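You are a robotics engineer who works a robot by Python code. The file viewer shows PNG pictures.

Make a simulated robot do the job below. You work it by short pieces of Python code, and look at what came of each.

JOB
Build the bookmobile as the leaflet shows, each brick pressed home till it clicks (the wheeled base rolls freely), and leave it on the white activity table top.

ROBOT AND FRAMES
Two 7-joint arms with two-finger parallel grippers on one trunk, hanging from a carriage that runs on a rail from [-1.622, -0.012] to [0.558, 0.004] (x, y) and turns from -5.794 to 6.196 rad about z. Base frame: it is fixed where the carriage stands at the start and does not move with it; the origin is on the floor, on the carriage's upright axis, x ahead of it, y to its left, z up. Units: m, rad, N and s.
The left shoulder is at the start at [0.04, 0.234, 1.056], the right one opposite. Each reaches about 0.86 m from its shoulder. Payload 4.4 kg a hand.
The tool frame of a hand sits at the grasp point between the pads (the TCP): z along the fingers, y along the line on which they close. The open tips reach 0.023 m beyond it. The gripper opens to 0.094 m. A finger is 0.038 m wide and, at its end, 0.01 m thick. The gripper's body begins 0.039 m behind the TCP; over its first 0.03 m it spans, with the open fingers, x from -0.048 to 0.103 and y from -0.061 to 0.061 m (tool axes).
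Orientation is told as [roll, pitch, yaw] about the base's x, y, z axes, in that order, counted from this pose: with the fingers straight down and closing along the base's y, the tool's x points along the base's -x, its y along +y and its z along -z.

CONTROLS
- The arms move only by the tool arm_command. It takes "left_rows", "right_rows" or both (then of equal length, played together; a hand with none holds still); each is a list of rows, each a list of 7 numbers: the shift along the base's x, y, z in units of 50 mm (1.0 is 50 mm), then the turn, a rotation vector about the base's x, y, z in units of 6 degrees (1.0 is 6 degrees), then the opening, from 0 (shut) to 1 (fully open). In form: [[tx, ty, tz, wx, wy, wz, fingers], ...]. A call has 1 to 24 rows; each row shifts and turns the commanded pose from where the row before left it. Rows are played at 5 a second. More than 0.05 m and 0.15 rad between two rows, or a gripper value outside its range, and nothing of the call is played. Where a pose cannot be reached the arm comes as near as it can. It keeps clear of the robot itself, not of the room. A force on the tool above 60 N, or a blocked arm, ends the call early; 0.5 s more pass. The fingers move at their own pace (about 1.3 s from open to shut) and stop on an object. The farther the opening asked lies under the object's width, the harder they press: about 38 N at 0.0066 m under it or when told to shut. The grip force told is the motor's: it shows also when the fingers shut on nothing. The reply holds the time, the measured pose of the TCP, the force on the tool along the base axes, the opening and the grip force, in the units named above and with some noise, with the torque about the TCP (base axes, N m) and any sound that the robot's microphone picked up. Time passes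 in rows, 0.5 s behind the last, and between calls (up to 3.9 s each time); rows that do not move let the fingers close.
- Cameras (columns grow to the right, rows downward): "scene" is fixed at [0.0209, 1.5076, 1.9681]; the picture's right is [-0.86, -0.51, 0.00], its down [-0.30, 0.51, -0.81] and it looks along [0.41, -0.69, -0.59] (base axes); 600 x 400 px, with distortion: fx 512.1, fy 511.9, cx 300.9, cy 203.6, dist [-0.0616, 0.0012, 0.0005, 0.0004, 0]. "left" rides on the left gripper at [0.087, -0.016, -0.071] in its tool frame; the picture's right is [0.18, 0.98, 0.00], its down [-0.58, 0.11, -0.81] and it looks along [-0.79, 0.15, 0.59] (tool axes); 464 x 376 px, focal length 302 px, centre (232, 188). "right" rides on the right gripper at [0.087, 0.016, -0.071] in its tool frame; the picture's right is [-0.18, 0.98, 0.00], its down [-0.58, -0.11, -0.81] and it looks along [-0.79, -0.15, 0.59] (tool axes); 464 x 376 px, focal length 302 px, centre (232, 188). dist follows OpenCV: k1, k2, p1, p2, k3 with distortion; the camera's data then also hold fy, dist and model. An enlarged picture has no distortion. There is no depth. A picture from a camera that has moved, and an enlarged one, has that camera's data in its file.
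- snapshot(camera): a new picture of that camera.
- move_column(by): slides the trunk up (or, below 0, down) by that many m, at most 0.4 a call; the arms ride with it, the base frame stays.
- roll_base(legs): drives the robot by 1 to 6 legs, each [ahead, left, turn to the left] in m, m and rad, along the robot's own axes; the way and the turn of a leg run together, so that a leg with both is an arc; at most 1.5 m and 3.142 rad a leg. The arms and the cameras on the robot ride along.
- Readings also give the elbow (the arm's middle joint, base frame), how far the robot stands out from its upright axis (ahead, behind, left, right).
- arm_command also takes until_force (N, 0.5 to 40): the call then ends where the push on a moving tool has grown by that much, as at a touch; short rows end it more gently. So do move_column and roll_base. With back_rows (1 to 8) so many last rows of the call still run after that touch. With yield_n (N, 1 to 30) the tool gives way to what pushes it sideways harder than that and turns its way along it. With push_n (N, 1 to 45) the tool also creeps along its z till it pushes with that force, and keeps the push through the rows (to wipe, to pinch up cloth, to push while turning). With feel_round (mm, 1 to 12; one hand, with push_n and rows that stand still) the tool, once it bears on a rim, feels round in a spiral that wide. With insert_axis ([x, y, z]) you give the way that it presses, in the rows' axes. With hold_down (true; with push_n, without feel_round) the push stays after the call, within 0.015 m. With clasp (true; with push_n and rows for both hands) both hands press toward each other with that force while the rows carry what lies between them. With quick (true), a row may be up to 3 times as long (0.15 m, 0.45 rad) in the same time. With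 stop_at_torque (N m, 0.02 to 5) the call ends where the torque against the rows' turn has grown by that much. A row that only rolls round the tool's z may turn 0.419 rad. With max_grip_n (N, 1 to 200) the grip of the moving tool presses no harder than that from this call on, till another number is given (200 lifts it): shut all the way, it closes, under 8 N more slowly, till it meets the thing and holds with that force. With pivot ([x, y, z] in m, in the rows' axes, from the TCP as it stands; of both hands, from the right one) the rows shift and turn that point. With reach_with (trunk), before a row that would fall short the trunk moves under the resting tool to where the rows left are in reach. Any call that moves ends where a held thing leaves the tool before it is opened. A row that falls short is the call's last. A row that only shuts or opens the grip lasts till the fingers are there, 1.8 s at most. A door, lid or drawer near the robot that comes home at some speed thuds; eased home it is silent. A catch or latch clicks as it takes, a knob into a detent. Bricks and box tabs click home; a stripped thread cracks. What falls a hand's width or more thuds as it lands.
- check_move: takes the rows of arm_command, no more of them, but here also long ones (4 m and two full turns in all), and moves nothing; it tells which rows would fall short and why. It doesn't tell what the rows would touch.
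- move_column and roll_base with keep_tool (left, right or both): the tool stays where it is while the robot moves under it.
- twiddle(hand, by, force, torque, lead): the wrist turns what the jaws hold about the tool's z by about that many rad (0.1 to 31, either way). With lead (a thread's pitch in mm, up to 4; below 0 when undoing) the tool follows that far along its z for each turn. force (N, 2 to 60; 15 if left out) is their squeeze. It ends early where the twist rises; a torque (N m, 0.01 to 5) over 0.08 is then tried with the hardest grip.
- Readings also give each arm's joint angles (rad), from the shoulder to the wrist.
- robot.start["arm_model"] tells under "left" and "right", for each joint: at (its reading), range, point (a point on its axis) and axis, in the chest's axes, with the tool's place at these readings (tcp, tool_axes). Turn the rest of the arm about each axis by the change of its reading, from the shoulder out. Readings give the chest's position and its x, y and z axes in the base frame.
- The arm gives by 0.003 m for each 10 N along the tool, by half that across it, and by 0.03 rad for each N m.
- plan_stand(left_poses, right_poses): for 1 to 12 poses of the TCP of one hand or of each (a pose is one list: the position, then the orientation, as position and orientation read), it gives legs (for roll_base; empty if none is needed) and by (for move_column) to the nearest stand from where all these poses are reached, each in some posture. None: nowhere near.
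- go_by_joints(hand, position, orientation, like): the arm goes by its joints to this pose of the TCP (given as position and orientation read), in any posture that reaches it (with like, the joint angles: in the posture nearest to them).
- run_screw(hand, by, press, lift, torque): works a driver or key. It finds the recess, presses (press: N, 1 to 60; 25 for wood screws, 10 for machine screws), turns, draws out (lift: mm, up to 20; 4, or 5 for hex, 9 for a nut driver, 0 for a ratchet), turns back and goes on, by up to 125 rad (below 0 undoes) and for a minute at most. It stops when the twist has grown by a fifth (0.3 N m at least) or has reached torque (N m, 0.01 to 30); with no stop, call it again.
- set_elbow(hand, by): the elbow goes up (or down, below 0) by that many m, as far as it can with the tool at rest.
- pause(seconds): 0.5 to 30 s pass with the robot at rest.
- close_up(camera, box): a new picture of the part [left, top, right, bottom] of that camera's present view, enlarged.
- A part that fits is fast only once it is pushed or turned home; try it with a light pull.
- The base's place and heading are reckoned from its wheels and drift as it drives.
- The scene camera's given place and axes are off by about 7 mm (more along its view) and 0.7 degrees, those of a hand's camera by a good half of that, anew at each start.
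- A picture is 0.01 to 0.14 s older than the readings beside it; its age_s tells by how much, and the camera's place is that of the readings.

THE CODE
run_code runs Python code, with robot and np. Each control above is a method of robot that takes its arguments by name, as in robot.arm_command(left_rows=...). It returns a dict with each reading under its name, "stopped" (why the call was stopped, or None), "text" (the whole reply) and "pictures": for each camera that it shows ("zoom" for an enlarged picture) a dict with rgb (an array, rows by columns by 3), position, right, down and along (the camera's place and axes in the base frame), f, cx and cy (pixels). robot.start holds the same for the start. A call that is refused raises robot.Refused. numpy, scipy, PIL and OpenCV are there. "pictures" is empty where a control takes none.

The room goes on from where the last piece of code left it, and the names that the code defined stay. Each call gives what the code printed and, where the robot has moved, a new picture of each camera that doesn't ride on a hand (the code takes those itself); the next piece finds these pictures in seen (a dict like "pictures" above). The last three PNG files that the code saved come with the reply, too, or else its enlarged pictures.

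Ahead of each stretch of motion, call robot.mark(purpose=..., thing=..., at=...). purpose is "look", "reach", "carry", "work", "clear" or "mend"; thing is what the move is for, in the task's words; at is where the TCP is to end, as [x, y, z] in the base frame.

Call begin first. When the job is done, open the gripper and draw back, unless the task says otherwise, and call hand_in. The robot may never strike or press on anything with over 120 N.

Request:
begin()

```text
The code runs in /workdir/runs/start0.
clock: 0.0
left_position: [0.2533, 0.5584, 1.0535]
left_orientation: [0.002, 0.0, 0.0]
left_contact_force: [0.0, -0.4, -0.4]
left_torque: [-0.04, 0.0, 0.0]
left_opening: 0.0939
left_grasp_force: 0.1
left_joint angles: [0.85, 2.096, -0.681, 2.047, 1.977, -1.62, 0.117]
left_elbow: [-0.0707, 0.5697, 1.1867]
right_position: [0.5152, -0.0435, 1.0899]
right_orientation: [0.001, -0.001, 0.001]
right_contact_force: [-0.4, 1.1, -0.6]
right_torque: [0.0, 0.0, -0.02]
right_opening: 0.0938
right_grasp_force: 0.0
right_joint angles: [1.686, 0.298, -1.168, 1.536, 1.676, -2.011, 1.283]
right_elbow: [0.4034, -0.3157, 1.1105]
trunk travel left (down, up): [-0.193, 0.577]
robot x, y, heading: [-0.0005, -0.0002, 0.002]
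stands out: [0.563, 0.134, 0.645, 0.394]
chest position: [0.0004, -0.0001, 1.0558]
chest axes: [[1.0, 0.0, 0.0], [0.0, 1.0, 0.0], [0.0, 0.0, 1.0]]
at 0 s; pictures: scene
```

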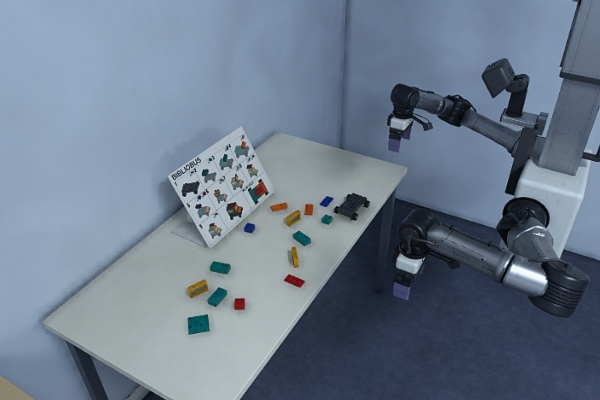

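```python
from PIL import Image
import cv2
def save(p,name,scale=1):
    im=Image.fromarray(p['rgb'] if isinstance(p,dict) else p)
    if scale!=1: im=im.resize((int(im.width*scale),int(im.height*scale)),Image.LANCZOS)
    im.save(name)
print(robot.start.keys())
print({k:v for k,v in robot.start['pictures']['scene'].items() if k!='rgb'})
print(robot.start['arm_model'])
r=robot.close_up(camera='scene',box=[160,120,290,255])
print(r['text'])
z=r['pictures']['zoom']; print(z['rgb'].shape,{k:v for k,v in z.items() if k!='rgb'})
save(z,'a.png')
r=robot.close_up(camera='scene',box=[235,180,385,295]); save(r['pictures']['zoom'],'b.png')
r=robot.close_up(camera='scene',box=[170,245,320,345]); save(r['pictures']['zoom'],'c.png')
```

```text
dict_keys(['stopped', 'text', 'clock', 'left_position', 'left_orientation', 'left_contact_force', 'left_torque', 'left_opening', 'left_grasp_force', 'left_joint angles', 'left_elbow', 'right_position', 'right_orientation', 'right_contact_force', 'right_torque', 'right_opening', 'right_grasp_force', 'right_joint angles', 'right_elbow', 'trunk travel left (down, up)', 'robot x, y, heading', 'stands out', 'chest position', 'chest axes', 'pictures', 'arm_model'])
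{'position': array([0.0209, 1.5076, 1.9681]), 'right': array([-0.8617, -0.5074,  0.    ]), 'down': array([-0.3007,  0.5107, -0.8055]), 'along': array([ 0.4087, -0.6941, -0.5926]), 'f': 512.1, 'cx': 300.9, 'cy': 203.6, 'fy': 511.9, 'dist': array([-0.0616,  0.0012,  0.0005,  0.0004,  0.    ]), 'model': 'radial', 'age_s': 0.035}
{'left': {'at': [0.85085, 2.09544, -0.68033, 2.04779, 1.97833, -1.61932, 0.11729], 'range': [[-1.15192, 2.96706], [-0.40143, 2.56563], [-2.56563, 2.56563], [0.03491, 2.51327], [-2.86234, 2.86234], [-2.00713, 2.00713], [-3.00197, 3.00197]], 'point': [[0.04, 0.1614, 0.0], [0.04, 0.2344, 0.0], [-0.0023, 0.3316, 0.0371], [-0.0722, 0.5683, 0.1308], [0.0339, 0.5847, 0.1482], [0.2534, 0.5587, 0.159], [0.2534, 0.5588, 0.104]], 'axis': [[0.0, -1.0, 0.0], [0.6593, 0.0, 0.7518], [0.3766, -0.8655, -0.3303], [0.0911, 0.3894, -0.9166], [-0.9919, 0.1174, -0.0487], [-0.1175, -0.9931, -0.0012], [-0.0003, -0.0011, 1.0]], 'slides': [False, False, False, False, False, False, False], 'tcp': [0.2535, 0.5589, -0.003], 'tool_axes': [[-1.0, 0.0004, -0.0003], [0.0004, 1.0, 0.0011], [0.0003, 0.0011, -1.0]]}, 'right': {'at': [1.68581, 0.29845, -1.16675, 1.53589, 1.67552, -2.0101, 1.28334], 'range': [[-1.15192, 2.96706], [-0.40143, 2.56563], [-2.56563, 2.56563], [0.03491, 2.51327], [-2.86234, 2.86234], [-2.00713, 2.00713], [-3.00197, 3.00197]], 'point': [[0.04, -0.1614, 0.0], [0.04, -0.2343, 0.0], [0.1467, -0.2674, 0.0123], [0.4026, -0.317, 0.0543], [0.4587, -0.2367, 0.1015], [0.5154, -0.0446, 0.1956], [0.5155, -0.0446, 0.1406]], 'axis': [[0.0, -1.0, 0.0], [0.1148, 0.0, -0.9934], [0.9495, -0.294, 0.1097], [-0.2204, -0.3757, 0.9001], [0.2564, 0.8681, 0.4251], [0.959, -0.2834, 0.0004], [0.0004, -0.0003, -1.0]], 'slides': [False, False, False, False, False, False, False], 'tcp': [0.5155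, -0.0446, 0.0336], 'tool_axes': [[-1.0, -0.0001, -0.0004], [-0.0001, 1.0, -0.0003], [0.0004, -0.0003, -1.0]]}}
2.91 times; it has an f, cx and cy of its own
(396, 600, 3) {'position': array([0.0209, 1.5076, 1.9681]), 'right': array([-0.8617, -0.5074,  0.    ]), 'down': array([-0.3007,  0.5107, -0.8055]), 'along': array([ 0.4087, -0.6941, -0.5926]), 'f': 1491.4, 'cx': 522.3, 'cy': 245.2, 'age_s': 0.035}
at 0 s; pictures: a.png, b.png, c.png
```

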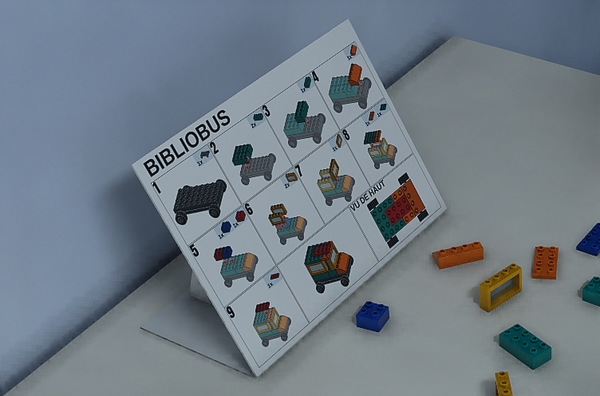

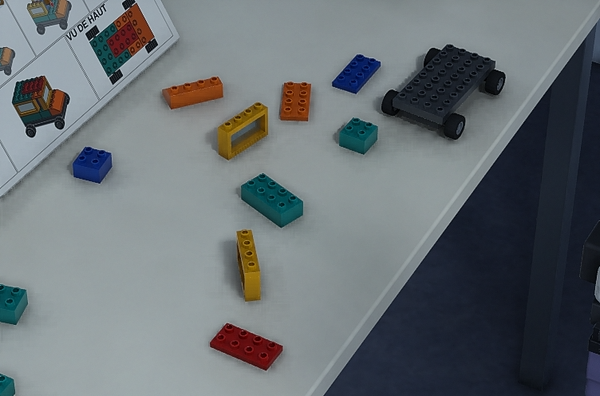

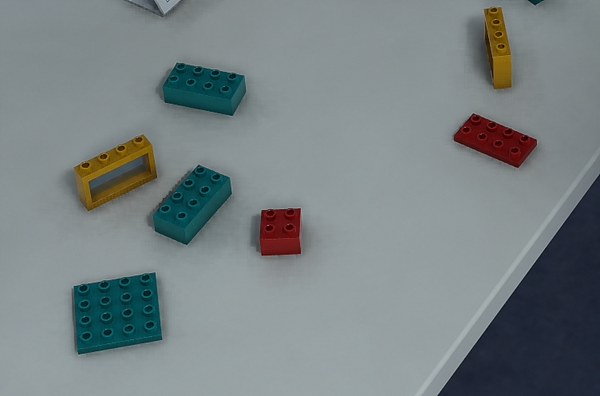

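```python
def zoom(box,cam='scene'):
    r=robot.close_up(camera=cam,box=box); return r['pictures']['zoom']
for n,b in zip('abc',[[168,160,228,200],[208,135,268,175],[180,185,240,225]]):
    z=zoom(b); print(z['f'],z['rgb'].shape); save(z,n+'.png',2)
```

```text
5032.7 (396, 600, 3)
5032.7 (396, 600, 3)
5043.4 (396, 600, 3)
at 0 s; pictures: a.png, b.png, c.png
```

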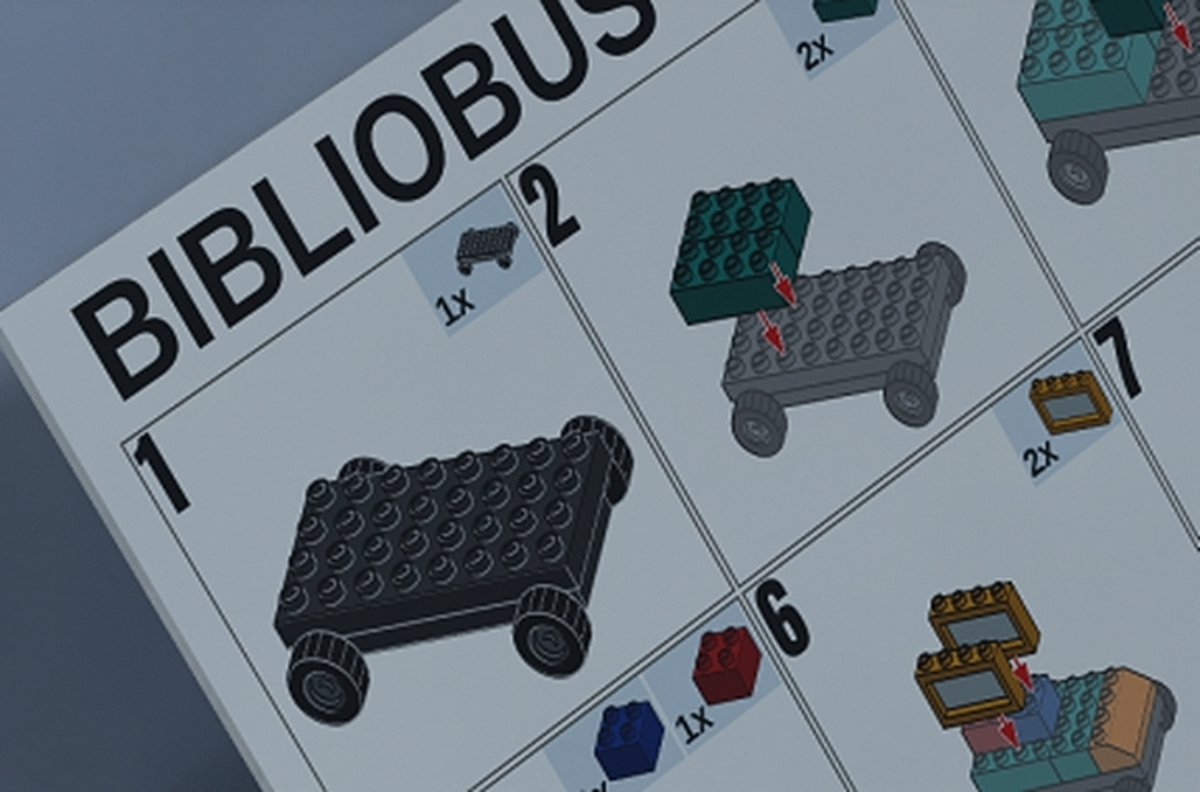

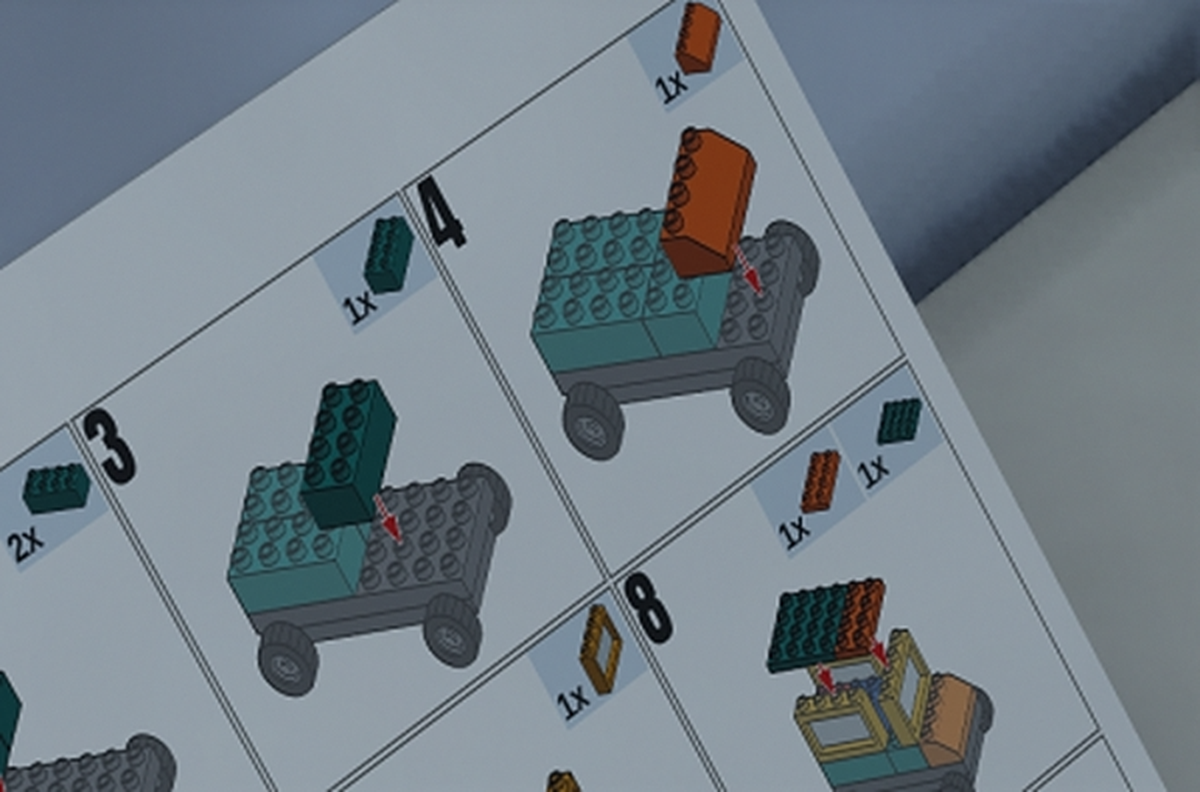

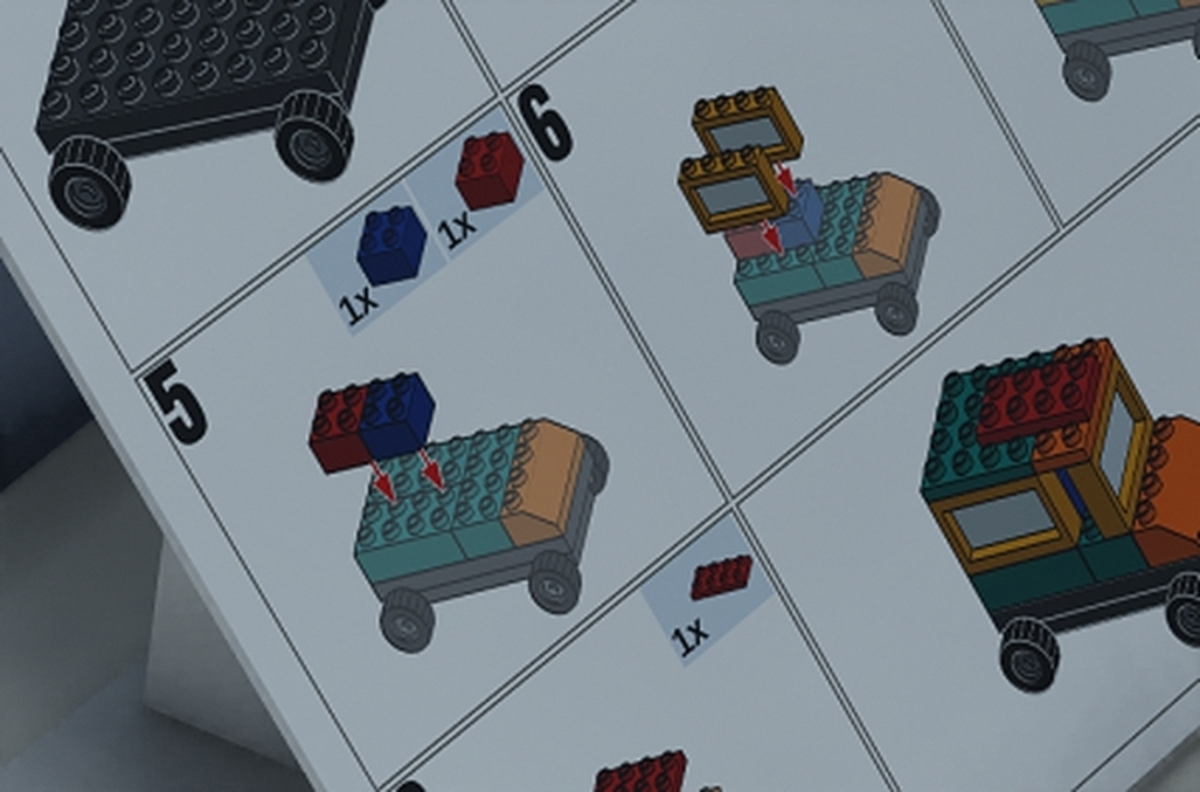

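```python
for n,b in zip('abc',[[218,157,274,194],[222,178,282,218],[192,203,252,243]]):
    z=zoom(b); print(z['f'],z['rgb'].shape); save(z,n+'.png',2.5)
```

```text
5462.7 (396, 600, 3)
5054.2 (396, 600, 3)
5054.2 (396, 600, 3)
at 0 s; pictures: a.png, b.png, c.png
```

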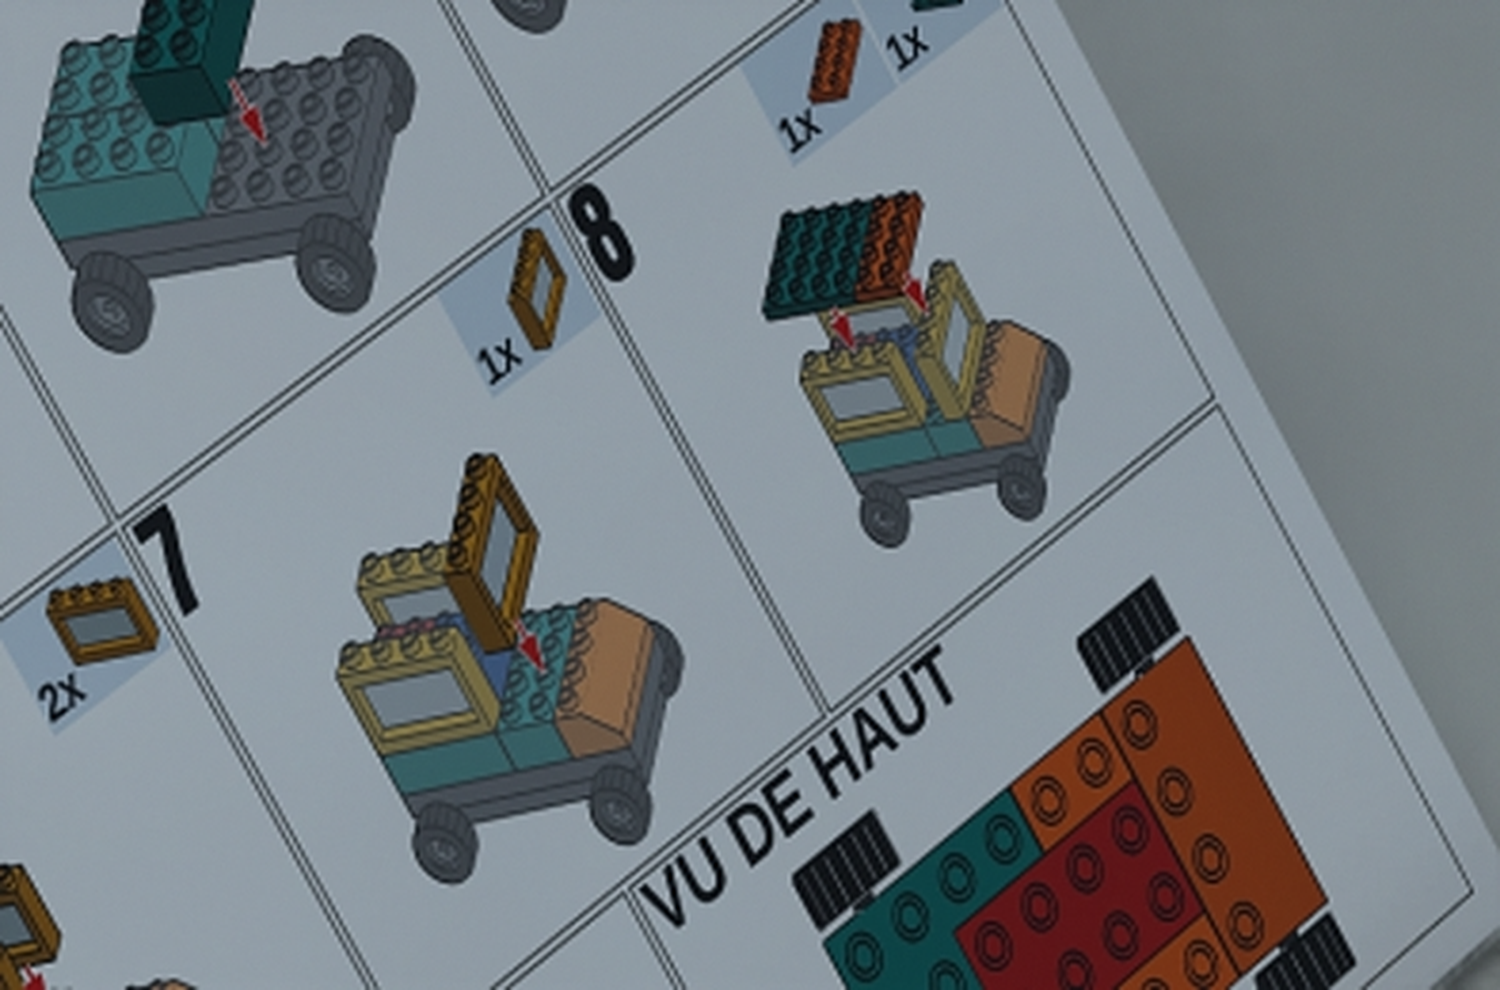

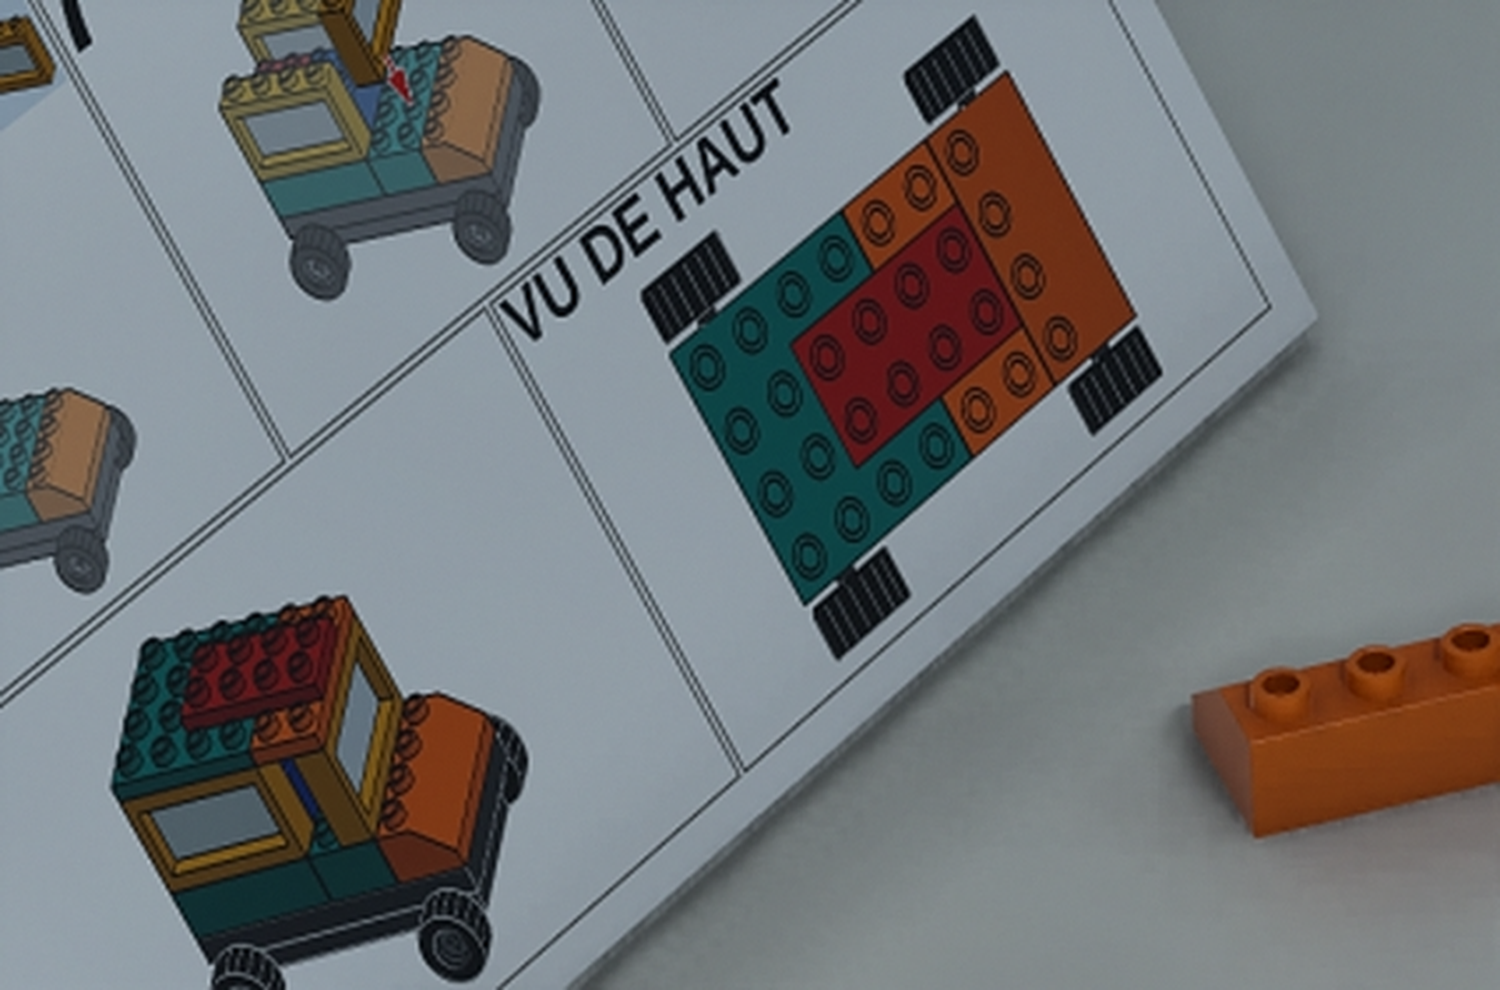

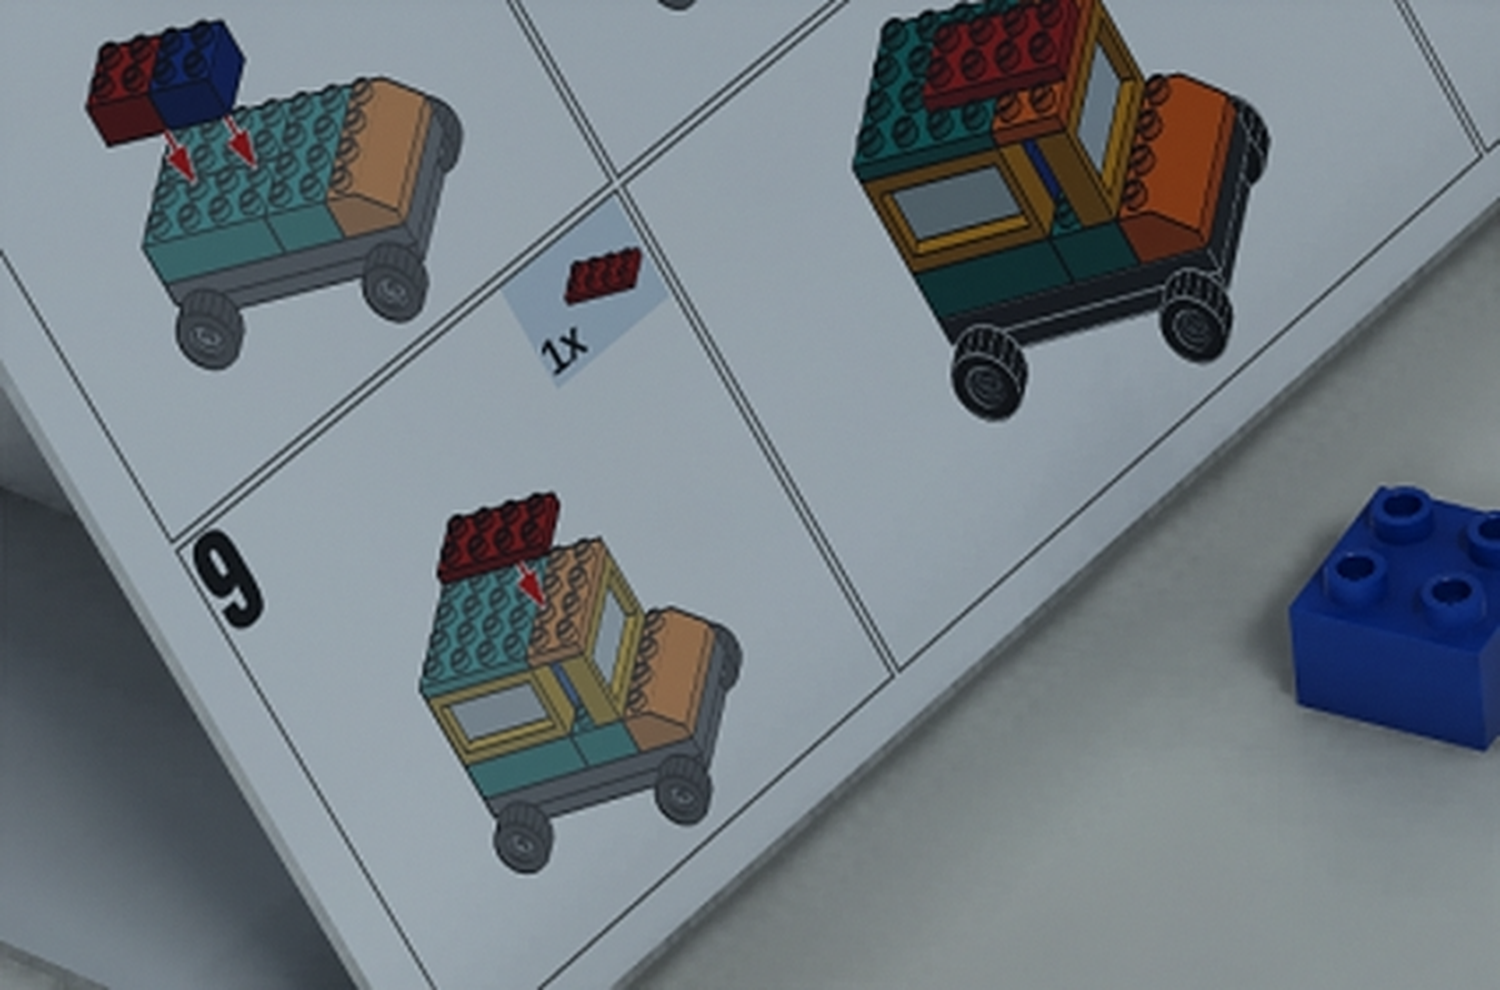

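```python
for n,c in zip('ab',['left','right']):
    r=robot.snapshot(camera=c); p=r['pictures'][c]; print({k:v for k,v in p.items() if k!='rgb'}); save(p,n+'.png',2)
z=zoom([315,185,381,229]); save(z,'c.png',2.5)
```

```text
{'position': array([0.1662, 0.5439, 1.1235]), 'right': array([-0.1849,  0.9828, -0.    ]), 'down': array([0.5806, 0.1092, 0.8069]), 'along': array([ 0.7929,  0.1492, -0.5908]), 'f': 302.3, 'cx': 232.0, 'cy': 188.0, 'age_s': 0.042}
{'position': array([ 0.4282, -0.0299,  1.1617]), 'right': array([ 0.1868,  0.9824, -0.0014]), 'down': array([ 0.5809, -0.1093,  0.8066]), 'along': array([ 0.7922, -0.1515, -0.5911]), 'f': 302.3, 'cx': 232.0, 'cy': 188.0, 'age_s': 0.036}
at 0 s; pictures: a.png, b.png, c.png
```

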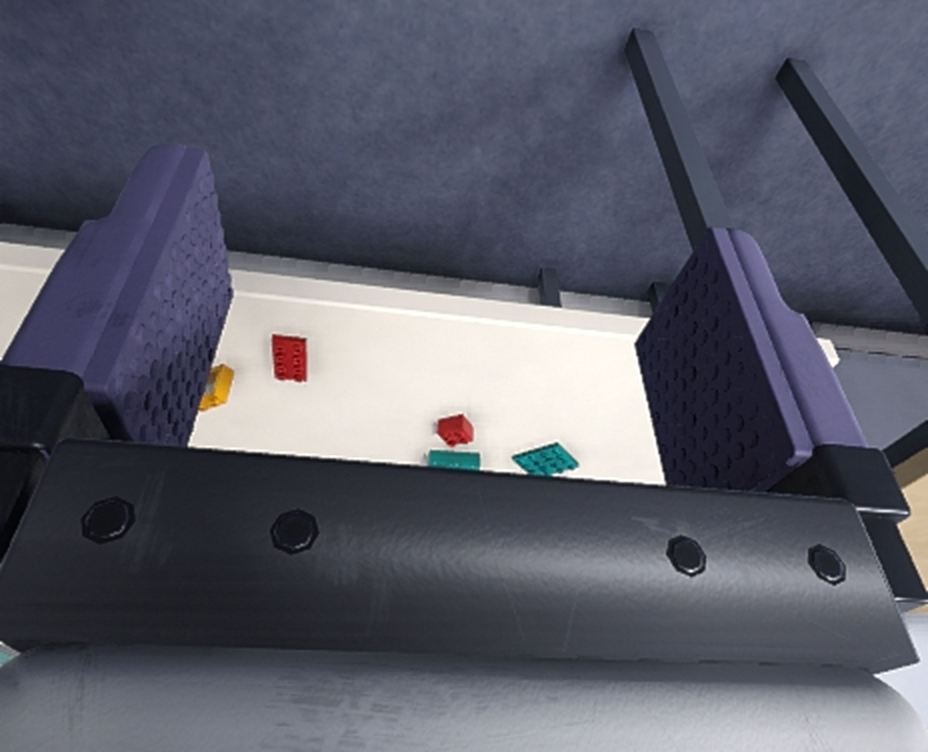

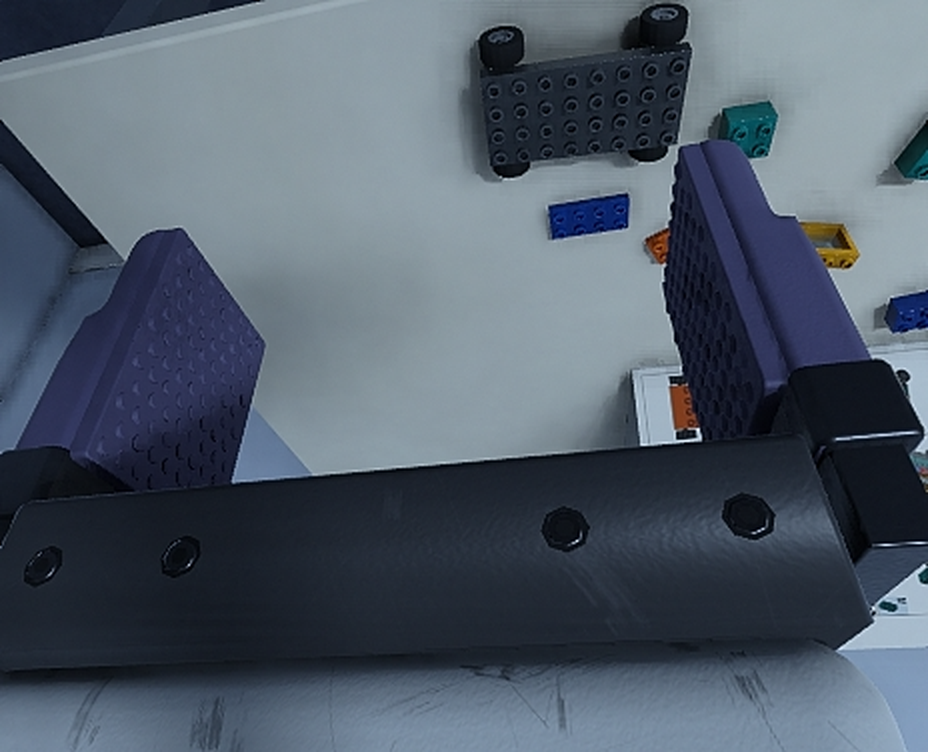

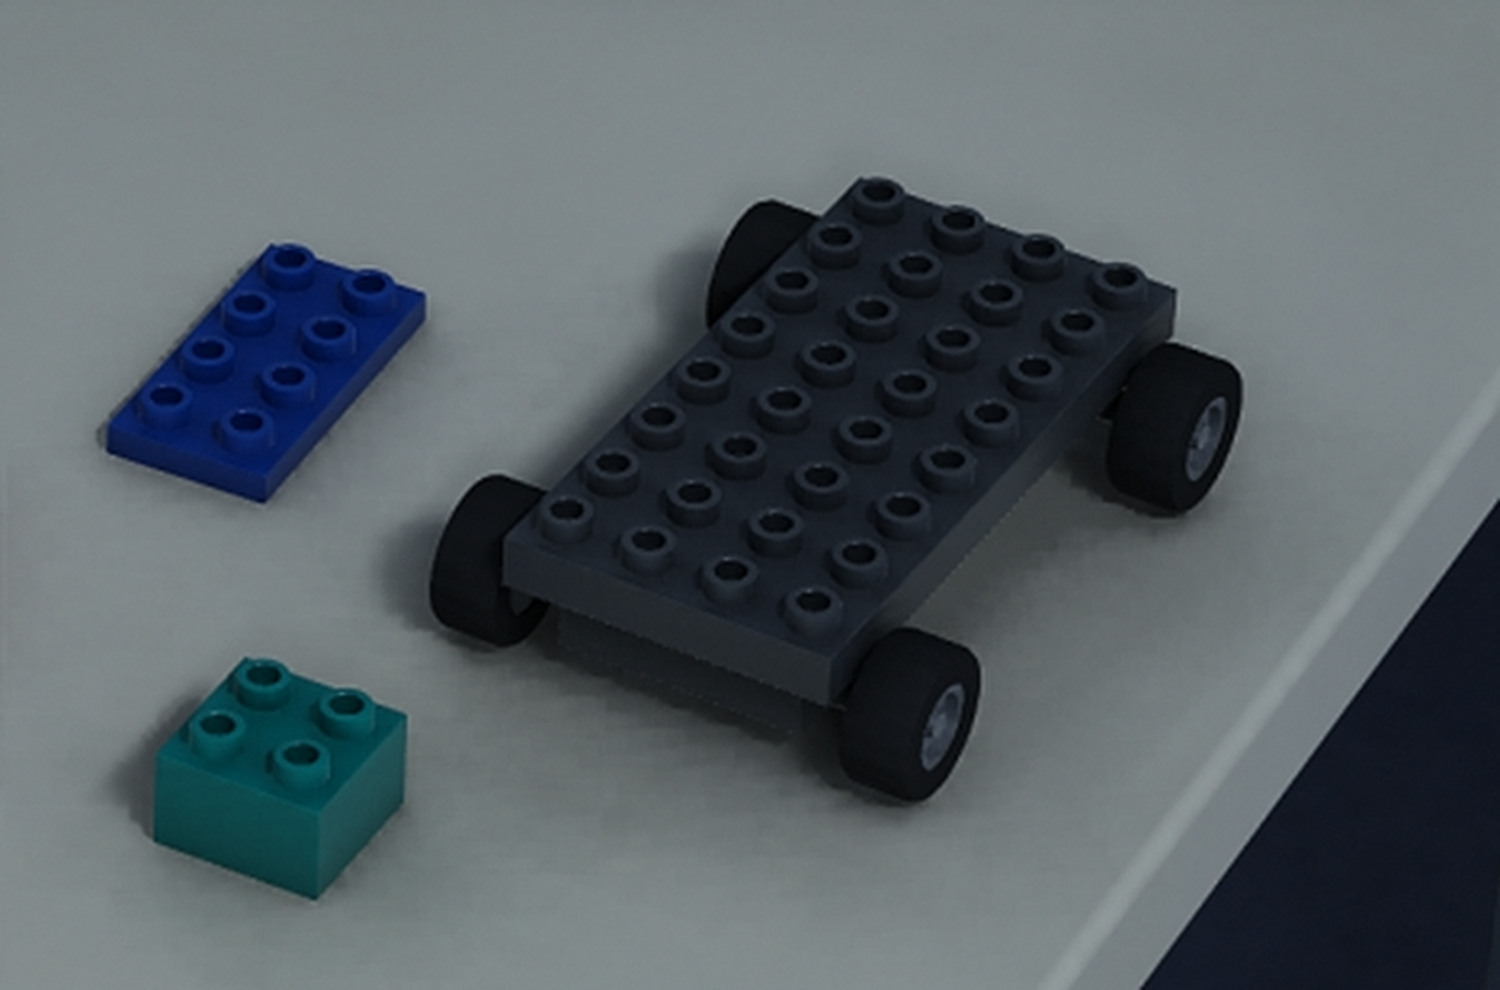

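```python
zs_base=z
zr_base=zoom([225,0,395,130],'right'); save(zr_base,'a.png',3); print(zr_base['rgb'].shape,{k:v for k,v in zr_base.items() if k!='rgb'})
zl0=zoom([90,140,310,250],'left'); save(zl0,'b.png',3)
def ray(p,u,v):
    x=(u-p['cx'])/p['f']; y=(v-p['cy'])/p.get('fy',p['f'])
    if 'dist' in p and p['dist'] is not None:
        K=np.array([[p['f'],0,p['cx']],[0,p['fy'],p['cy']],[0,0,1]])
        x,y=cv2.undistortPoints(np.array([[[u,v]]],float),K,np.array(p['dist'])).ravel()
    d=p['along']+x*p['right']+y*p['down']; return d/np.linalg.norm(d)
def proj(p,X):
    X=np.atleast_2d(X)-p['position']
    zc=X@p['along']; x=X@p['right']/zc; y=X@p['down']/zc
    if 'dist' in p and p['dist'] is not None:
        k1,k2,p1,p2,k3=p['dist']; r2=x*x+y*y; s=1+k1*r2+k2*r2*r2+k3*r2**3
        x,y=x*s+2*p1*x*y+p2*(r2+2*x*x), y*s+p1*(r2+2*y*y)+2*p2*x*y
    return np.c_[p['cx']+p['f']*x,p['cy']+p.get('fy',p['f'])*y]
def onz(p,u,v,z):
    d=ray(p,u,v); return p['position']+d*(z-p['position'][2])/d[2]
def tri(obs):
    A=np.zeros((3,3));b=np.zeros(3)
    for p,u,v in obs:
        d=ray(p,u,v);M=np.eye(3)-np.outer(d,d);A+=M;b+=M@p['position']
    X=np.linalg.solve(A,b)
    return X,[np.linalg.norm(np.cross(X-p['position'],ray(p,u,v))) for p,u,v in obs]
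np.set_printoptions(precision=4,suppress=True,linewidth=160)
```

```text
(376, 464, 3) {'position': array([ 0.4282, -0.0299,  1.1617]), 'right': array([ 0.1868,  0.9824, -0.0014]), 'down': array([ 0.5809, -0.1093,  0.8066]), 'along': array([ 0.7922, -0.1515, -0.5911]), 'f': 825.1, 'cx': 19.1, 'cy': 513.1, 'age_s': 0.036}
at 0 s; pictures: a.png, b.png
```

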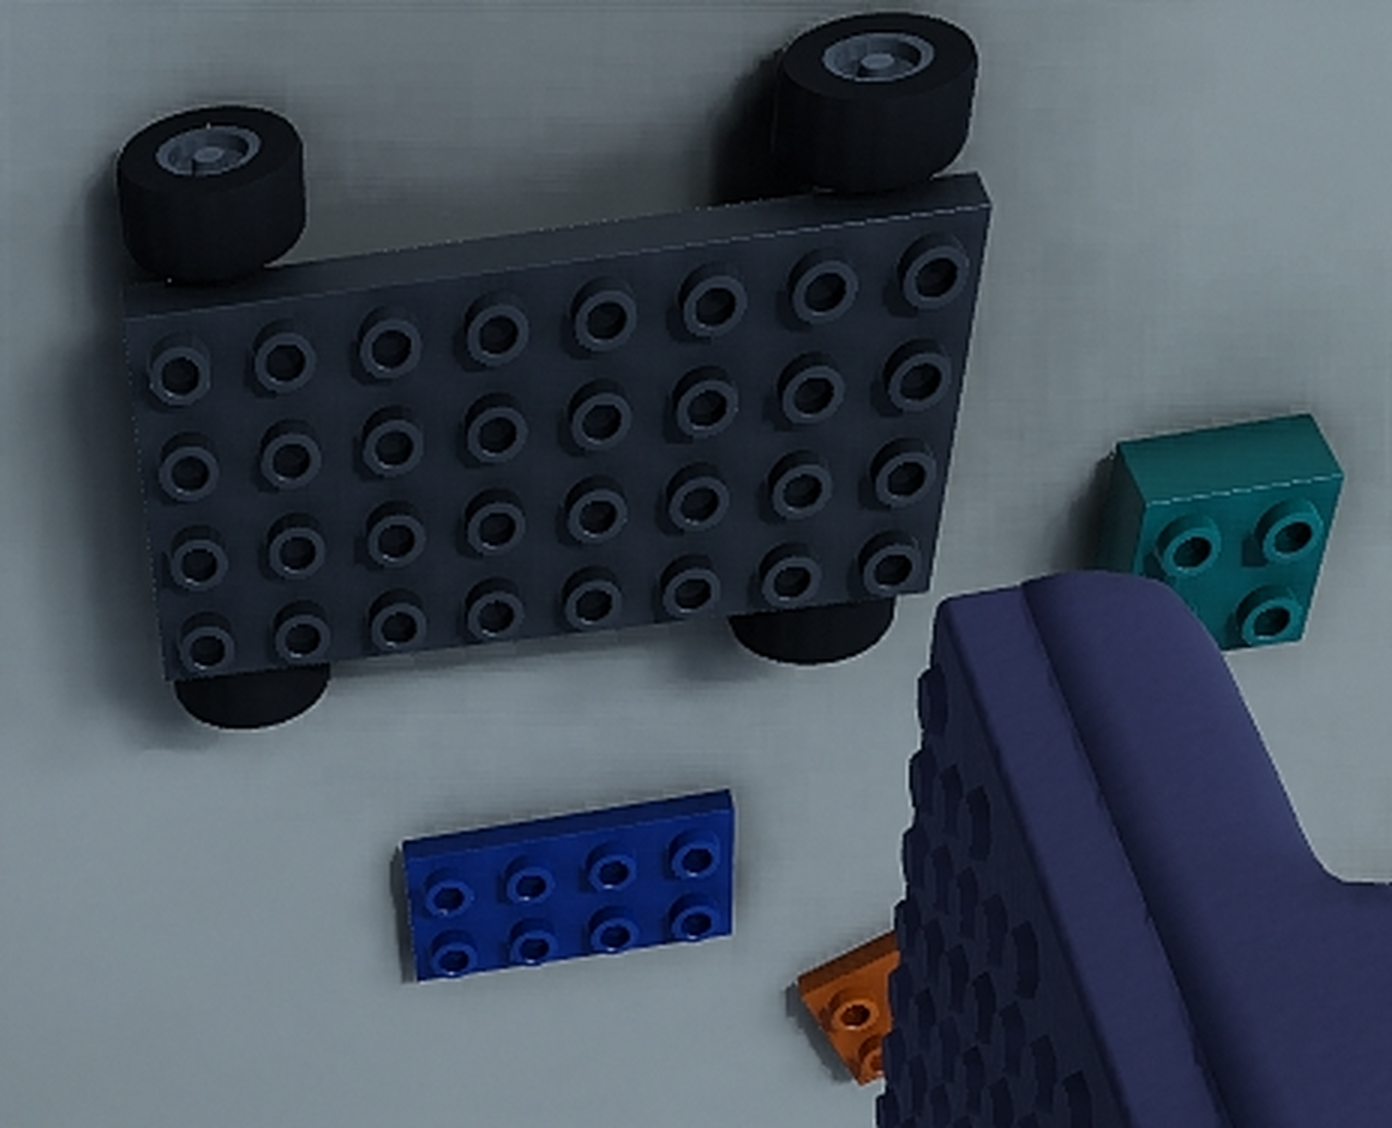

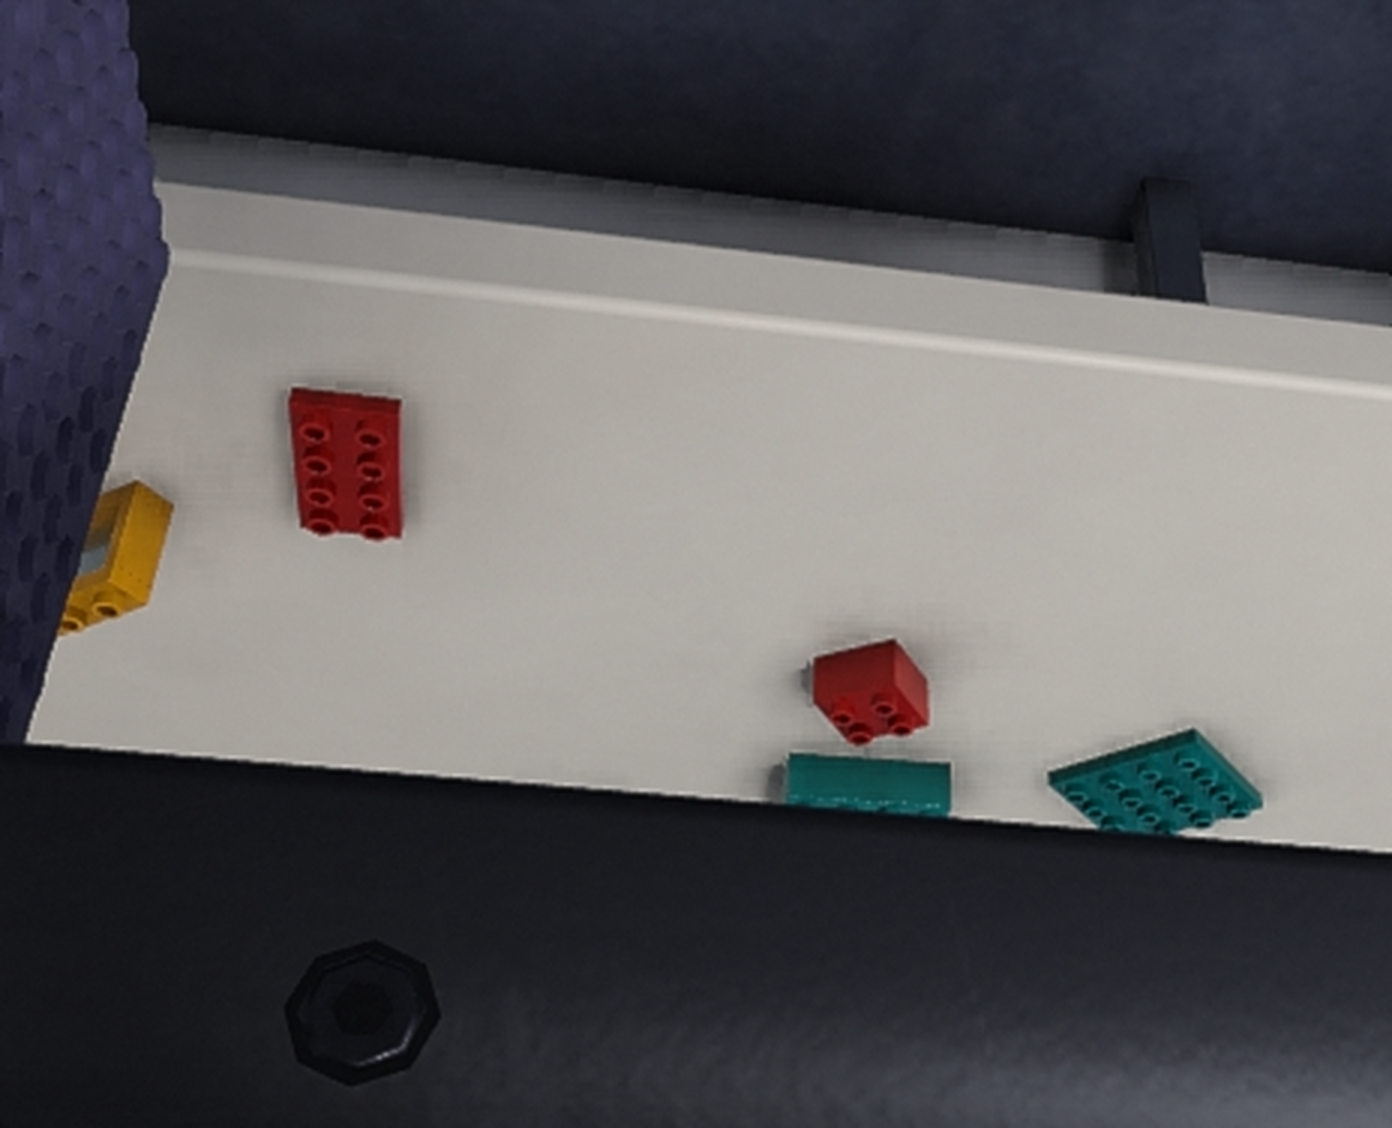

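```python
def S(p,u,v,s): return (p,u/s,v/s)
# scene: near right stud (814,602) = small x, large y
pairs=[((814,602),(935,275)),((1120,278),(180,376)),((877,192),(206,650)),((567,511),(888,568)),
       ((244,423),(694,860)),((369,285),(449,899)),((290,260),(453,961)),((166,398),(692,924)),((299,754),(1288,536)),((346,706),(1188,551))]
P=[]
for a,b in pairs:
    X,e=tri([S(zs_base,*a,2.5),S(zr_base,*b,3)]);P.append(X);print(X,np.round(e,4))
print(np.linalg.norm(P[0]-P[1])/7,np.linalg.norm(P[1]-P[2])/3)
```

```text
[0.6449 0.0664 0.7803] [0.0028 0.0028]
[ 0.6411 -0.0504  0.7774] [0.0031 0.0031]
[ 0.6911 -0.0534  0.7767] [0.0024 0.0024]
[0.6945 0.0633 0.7794] [0.002 0.002]
[0.7723 0.0361 0.7527] [0.0011 0.0011]
[ 0.7733 -0.0135  0.752 ] [0.001 0.001]
[ 0.7899 -0.0136  0.7518] [0.0007 0.0007]
[0.7885 0.036  0.7525] [0.0007 0.0007]
[0.709  0.1338 0.768 ] [0.0019 0.0019]
[0.7088 0.1174 0.7676] [0.0017 0.0017]
0.01670090414490345 0.0166908332547928
at 0 s; pictures: none, as the robot has not moved
```

```python
for zz in [0.77,0.78,0.79,0.80]:
    for cam,k,s in [(zs_base,0,2.5),(zr_base,1,3)]:
        Q=[onz(*S(cam,*pr[k],s),zz) for pr in pairs[:4]]
        print(zz,k,np.mean(Q,0),[round(np.linalg.norm(Q[i]-Q[(i+1)%4])/n*1000,2) for i,n in enumerate([7,3,7,3])],np.degrees(np.arctan2(*(Q[0]-Q[1])[[1,0]])))
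Z={}
for n,b in zip('abc',[[262,192,337,242],[262,225,352,293],[178,255,268,340]]):
    Z[n]=zoom(b); save(Z[n],n+'.png',2.5)
```

```text
0.77 0 [ 0.6755 -0.0059  0.77  ] [np.float64(16.33), np.float64(16.39), np.float64(16.37), np.float64(16.2)] 87.44692856404842
0.77 1 [0.6701 0.0075 0.77  ] [np.float64(17.08), np.float64(17.05), np.float64(17.02), np.float64(17.1)] 87.17088771933294
0.78 0 [0.67   0.0067 0.78  ] [np.float64(16.19), np.float64(16.25), np.float64(16.23), np.float64(16.07)] 87.44692856404838
0.78 1 [0.6639 0.0065 0.78  ] [np.float64(16.64), np.float64(16.62), np.float64(16.59), np.float64(16.66)] 87.17088771933291
0.79 0 [0.6645 0.0193 0.79  ] [np.float64(16.06), np.float64(16.12), np.float64(16.09), np.float64(15.93)] 87.44692856404839
0.79 1 [0.6577 0.0056 0.79  ] [np.float64(16.2), np.float64(16.18), np.float64(16.16), np.float64(16.22)] 87.17088771933295
0.8 0 [0.6591 0.032  0.8   ] [np.float64(15.92), np.float64(15.98), np.float64(15.96), np.float64(15.8)] 87.44692856404842
0.8 1 [0.6515 0.0046 0.8   ] [np.float64(15.77), np.float64(15.75), np.float64(15.72), np.float64(15.79)] 87.17088771933288
at 0 s; pictures: a.png, b.png, c.png
```

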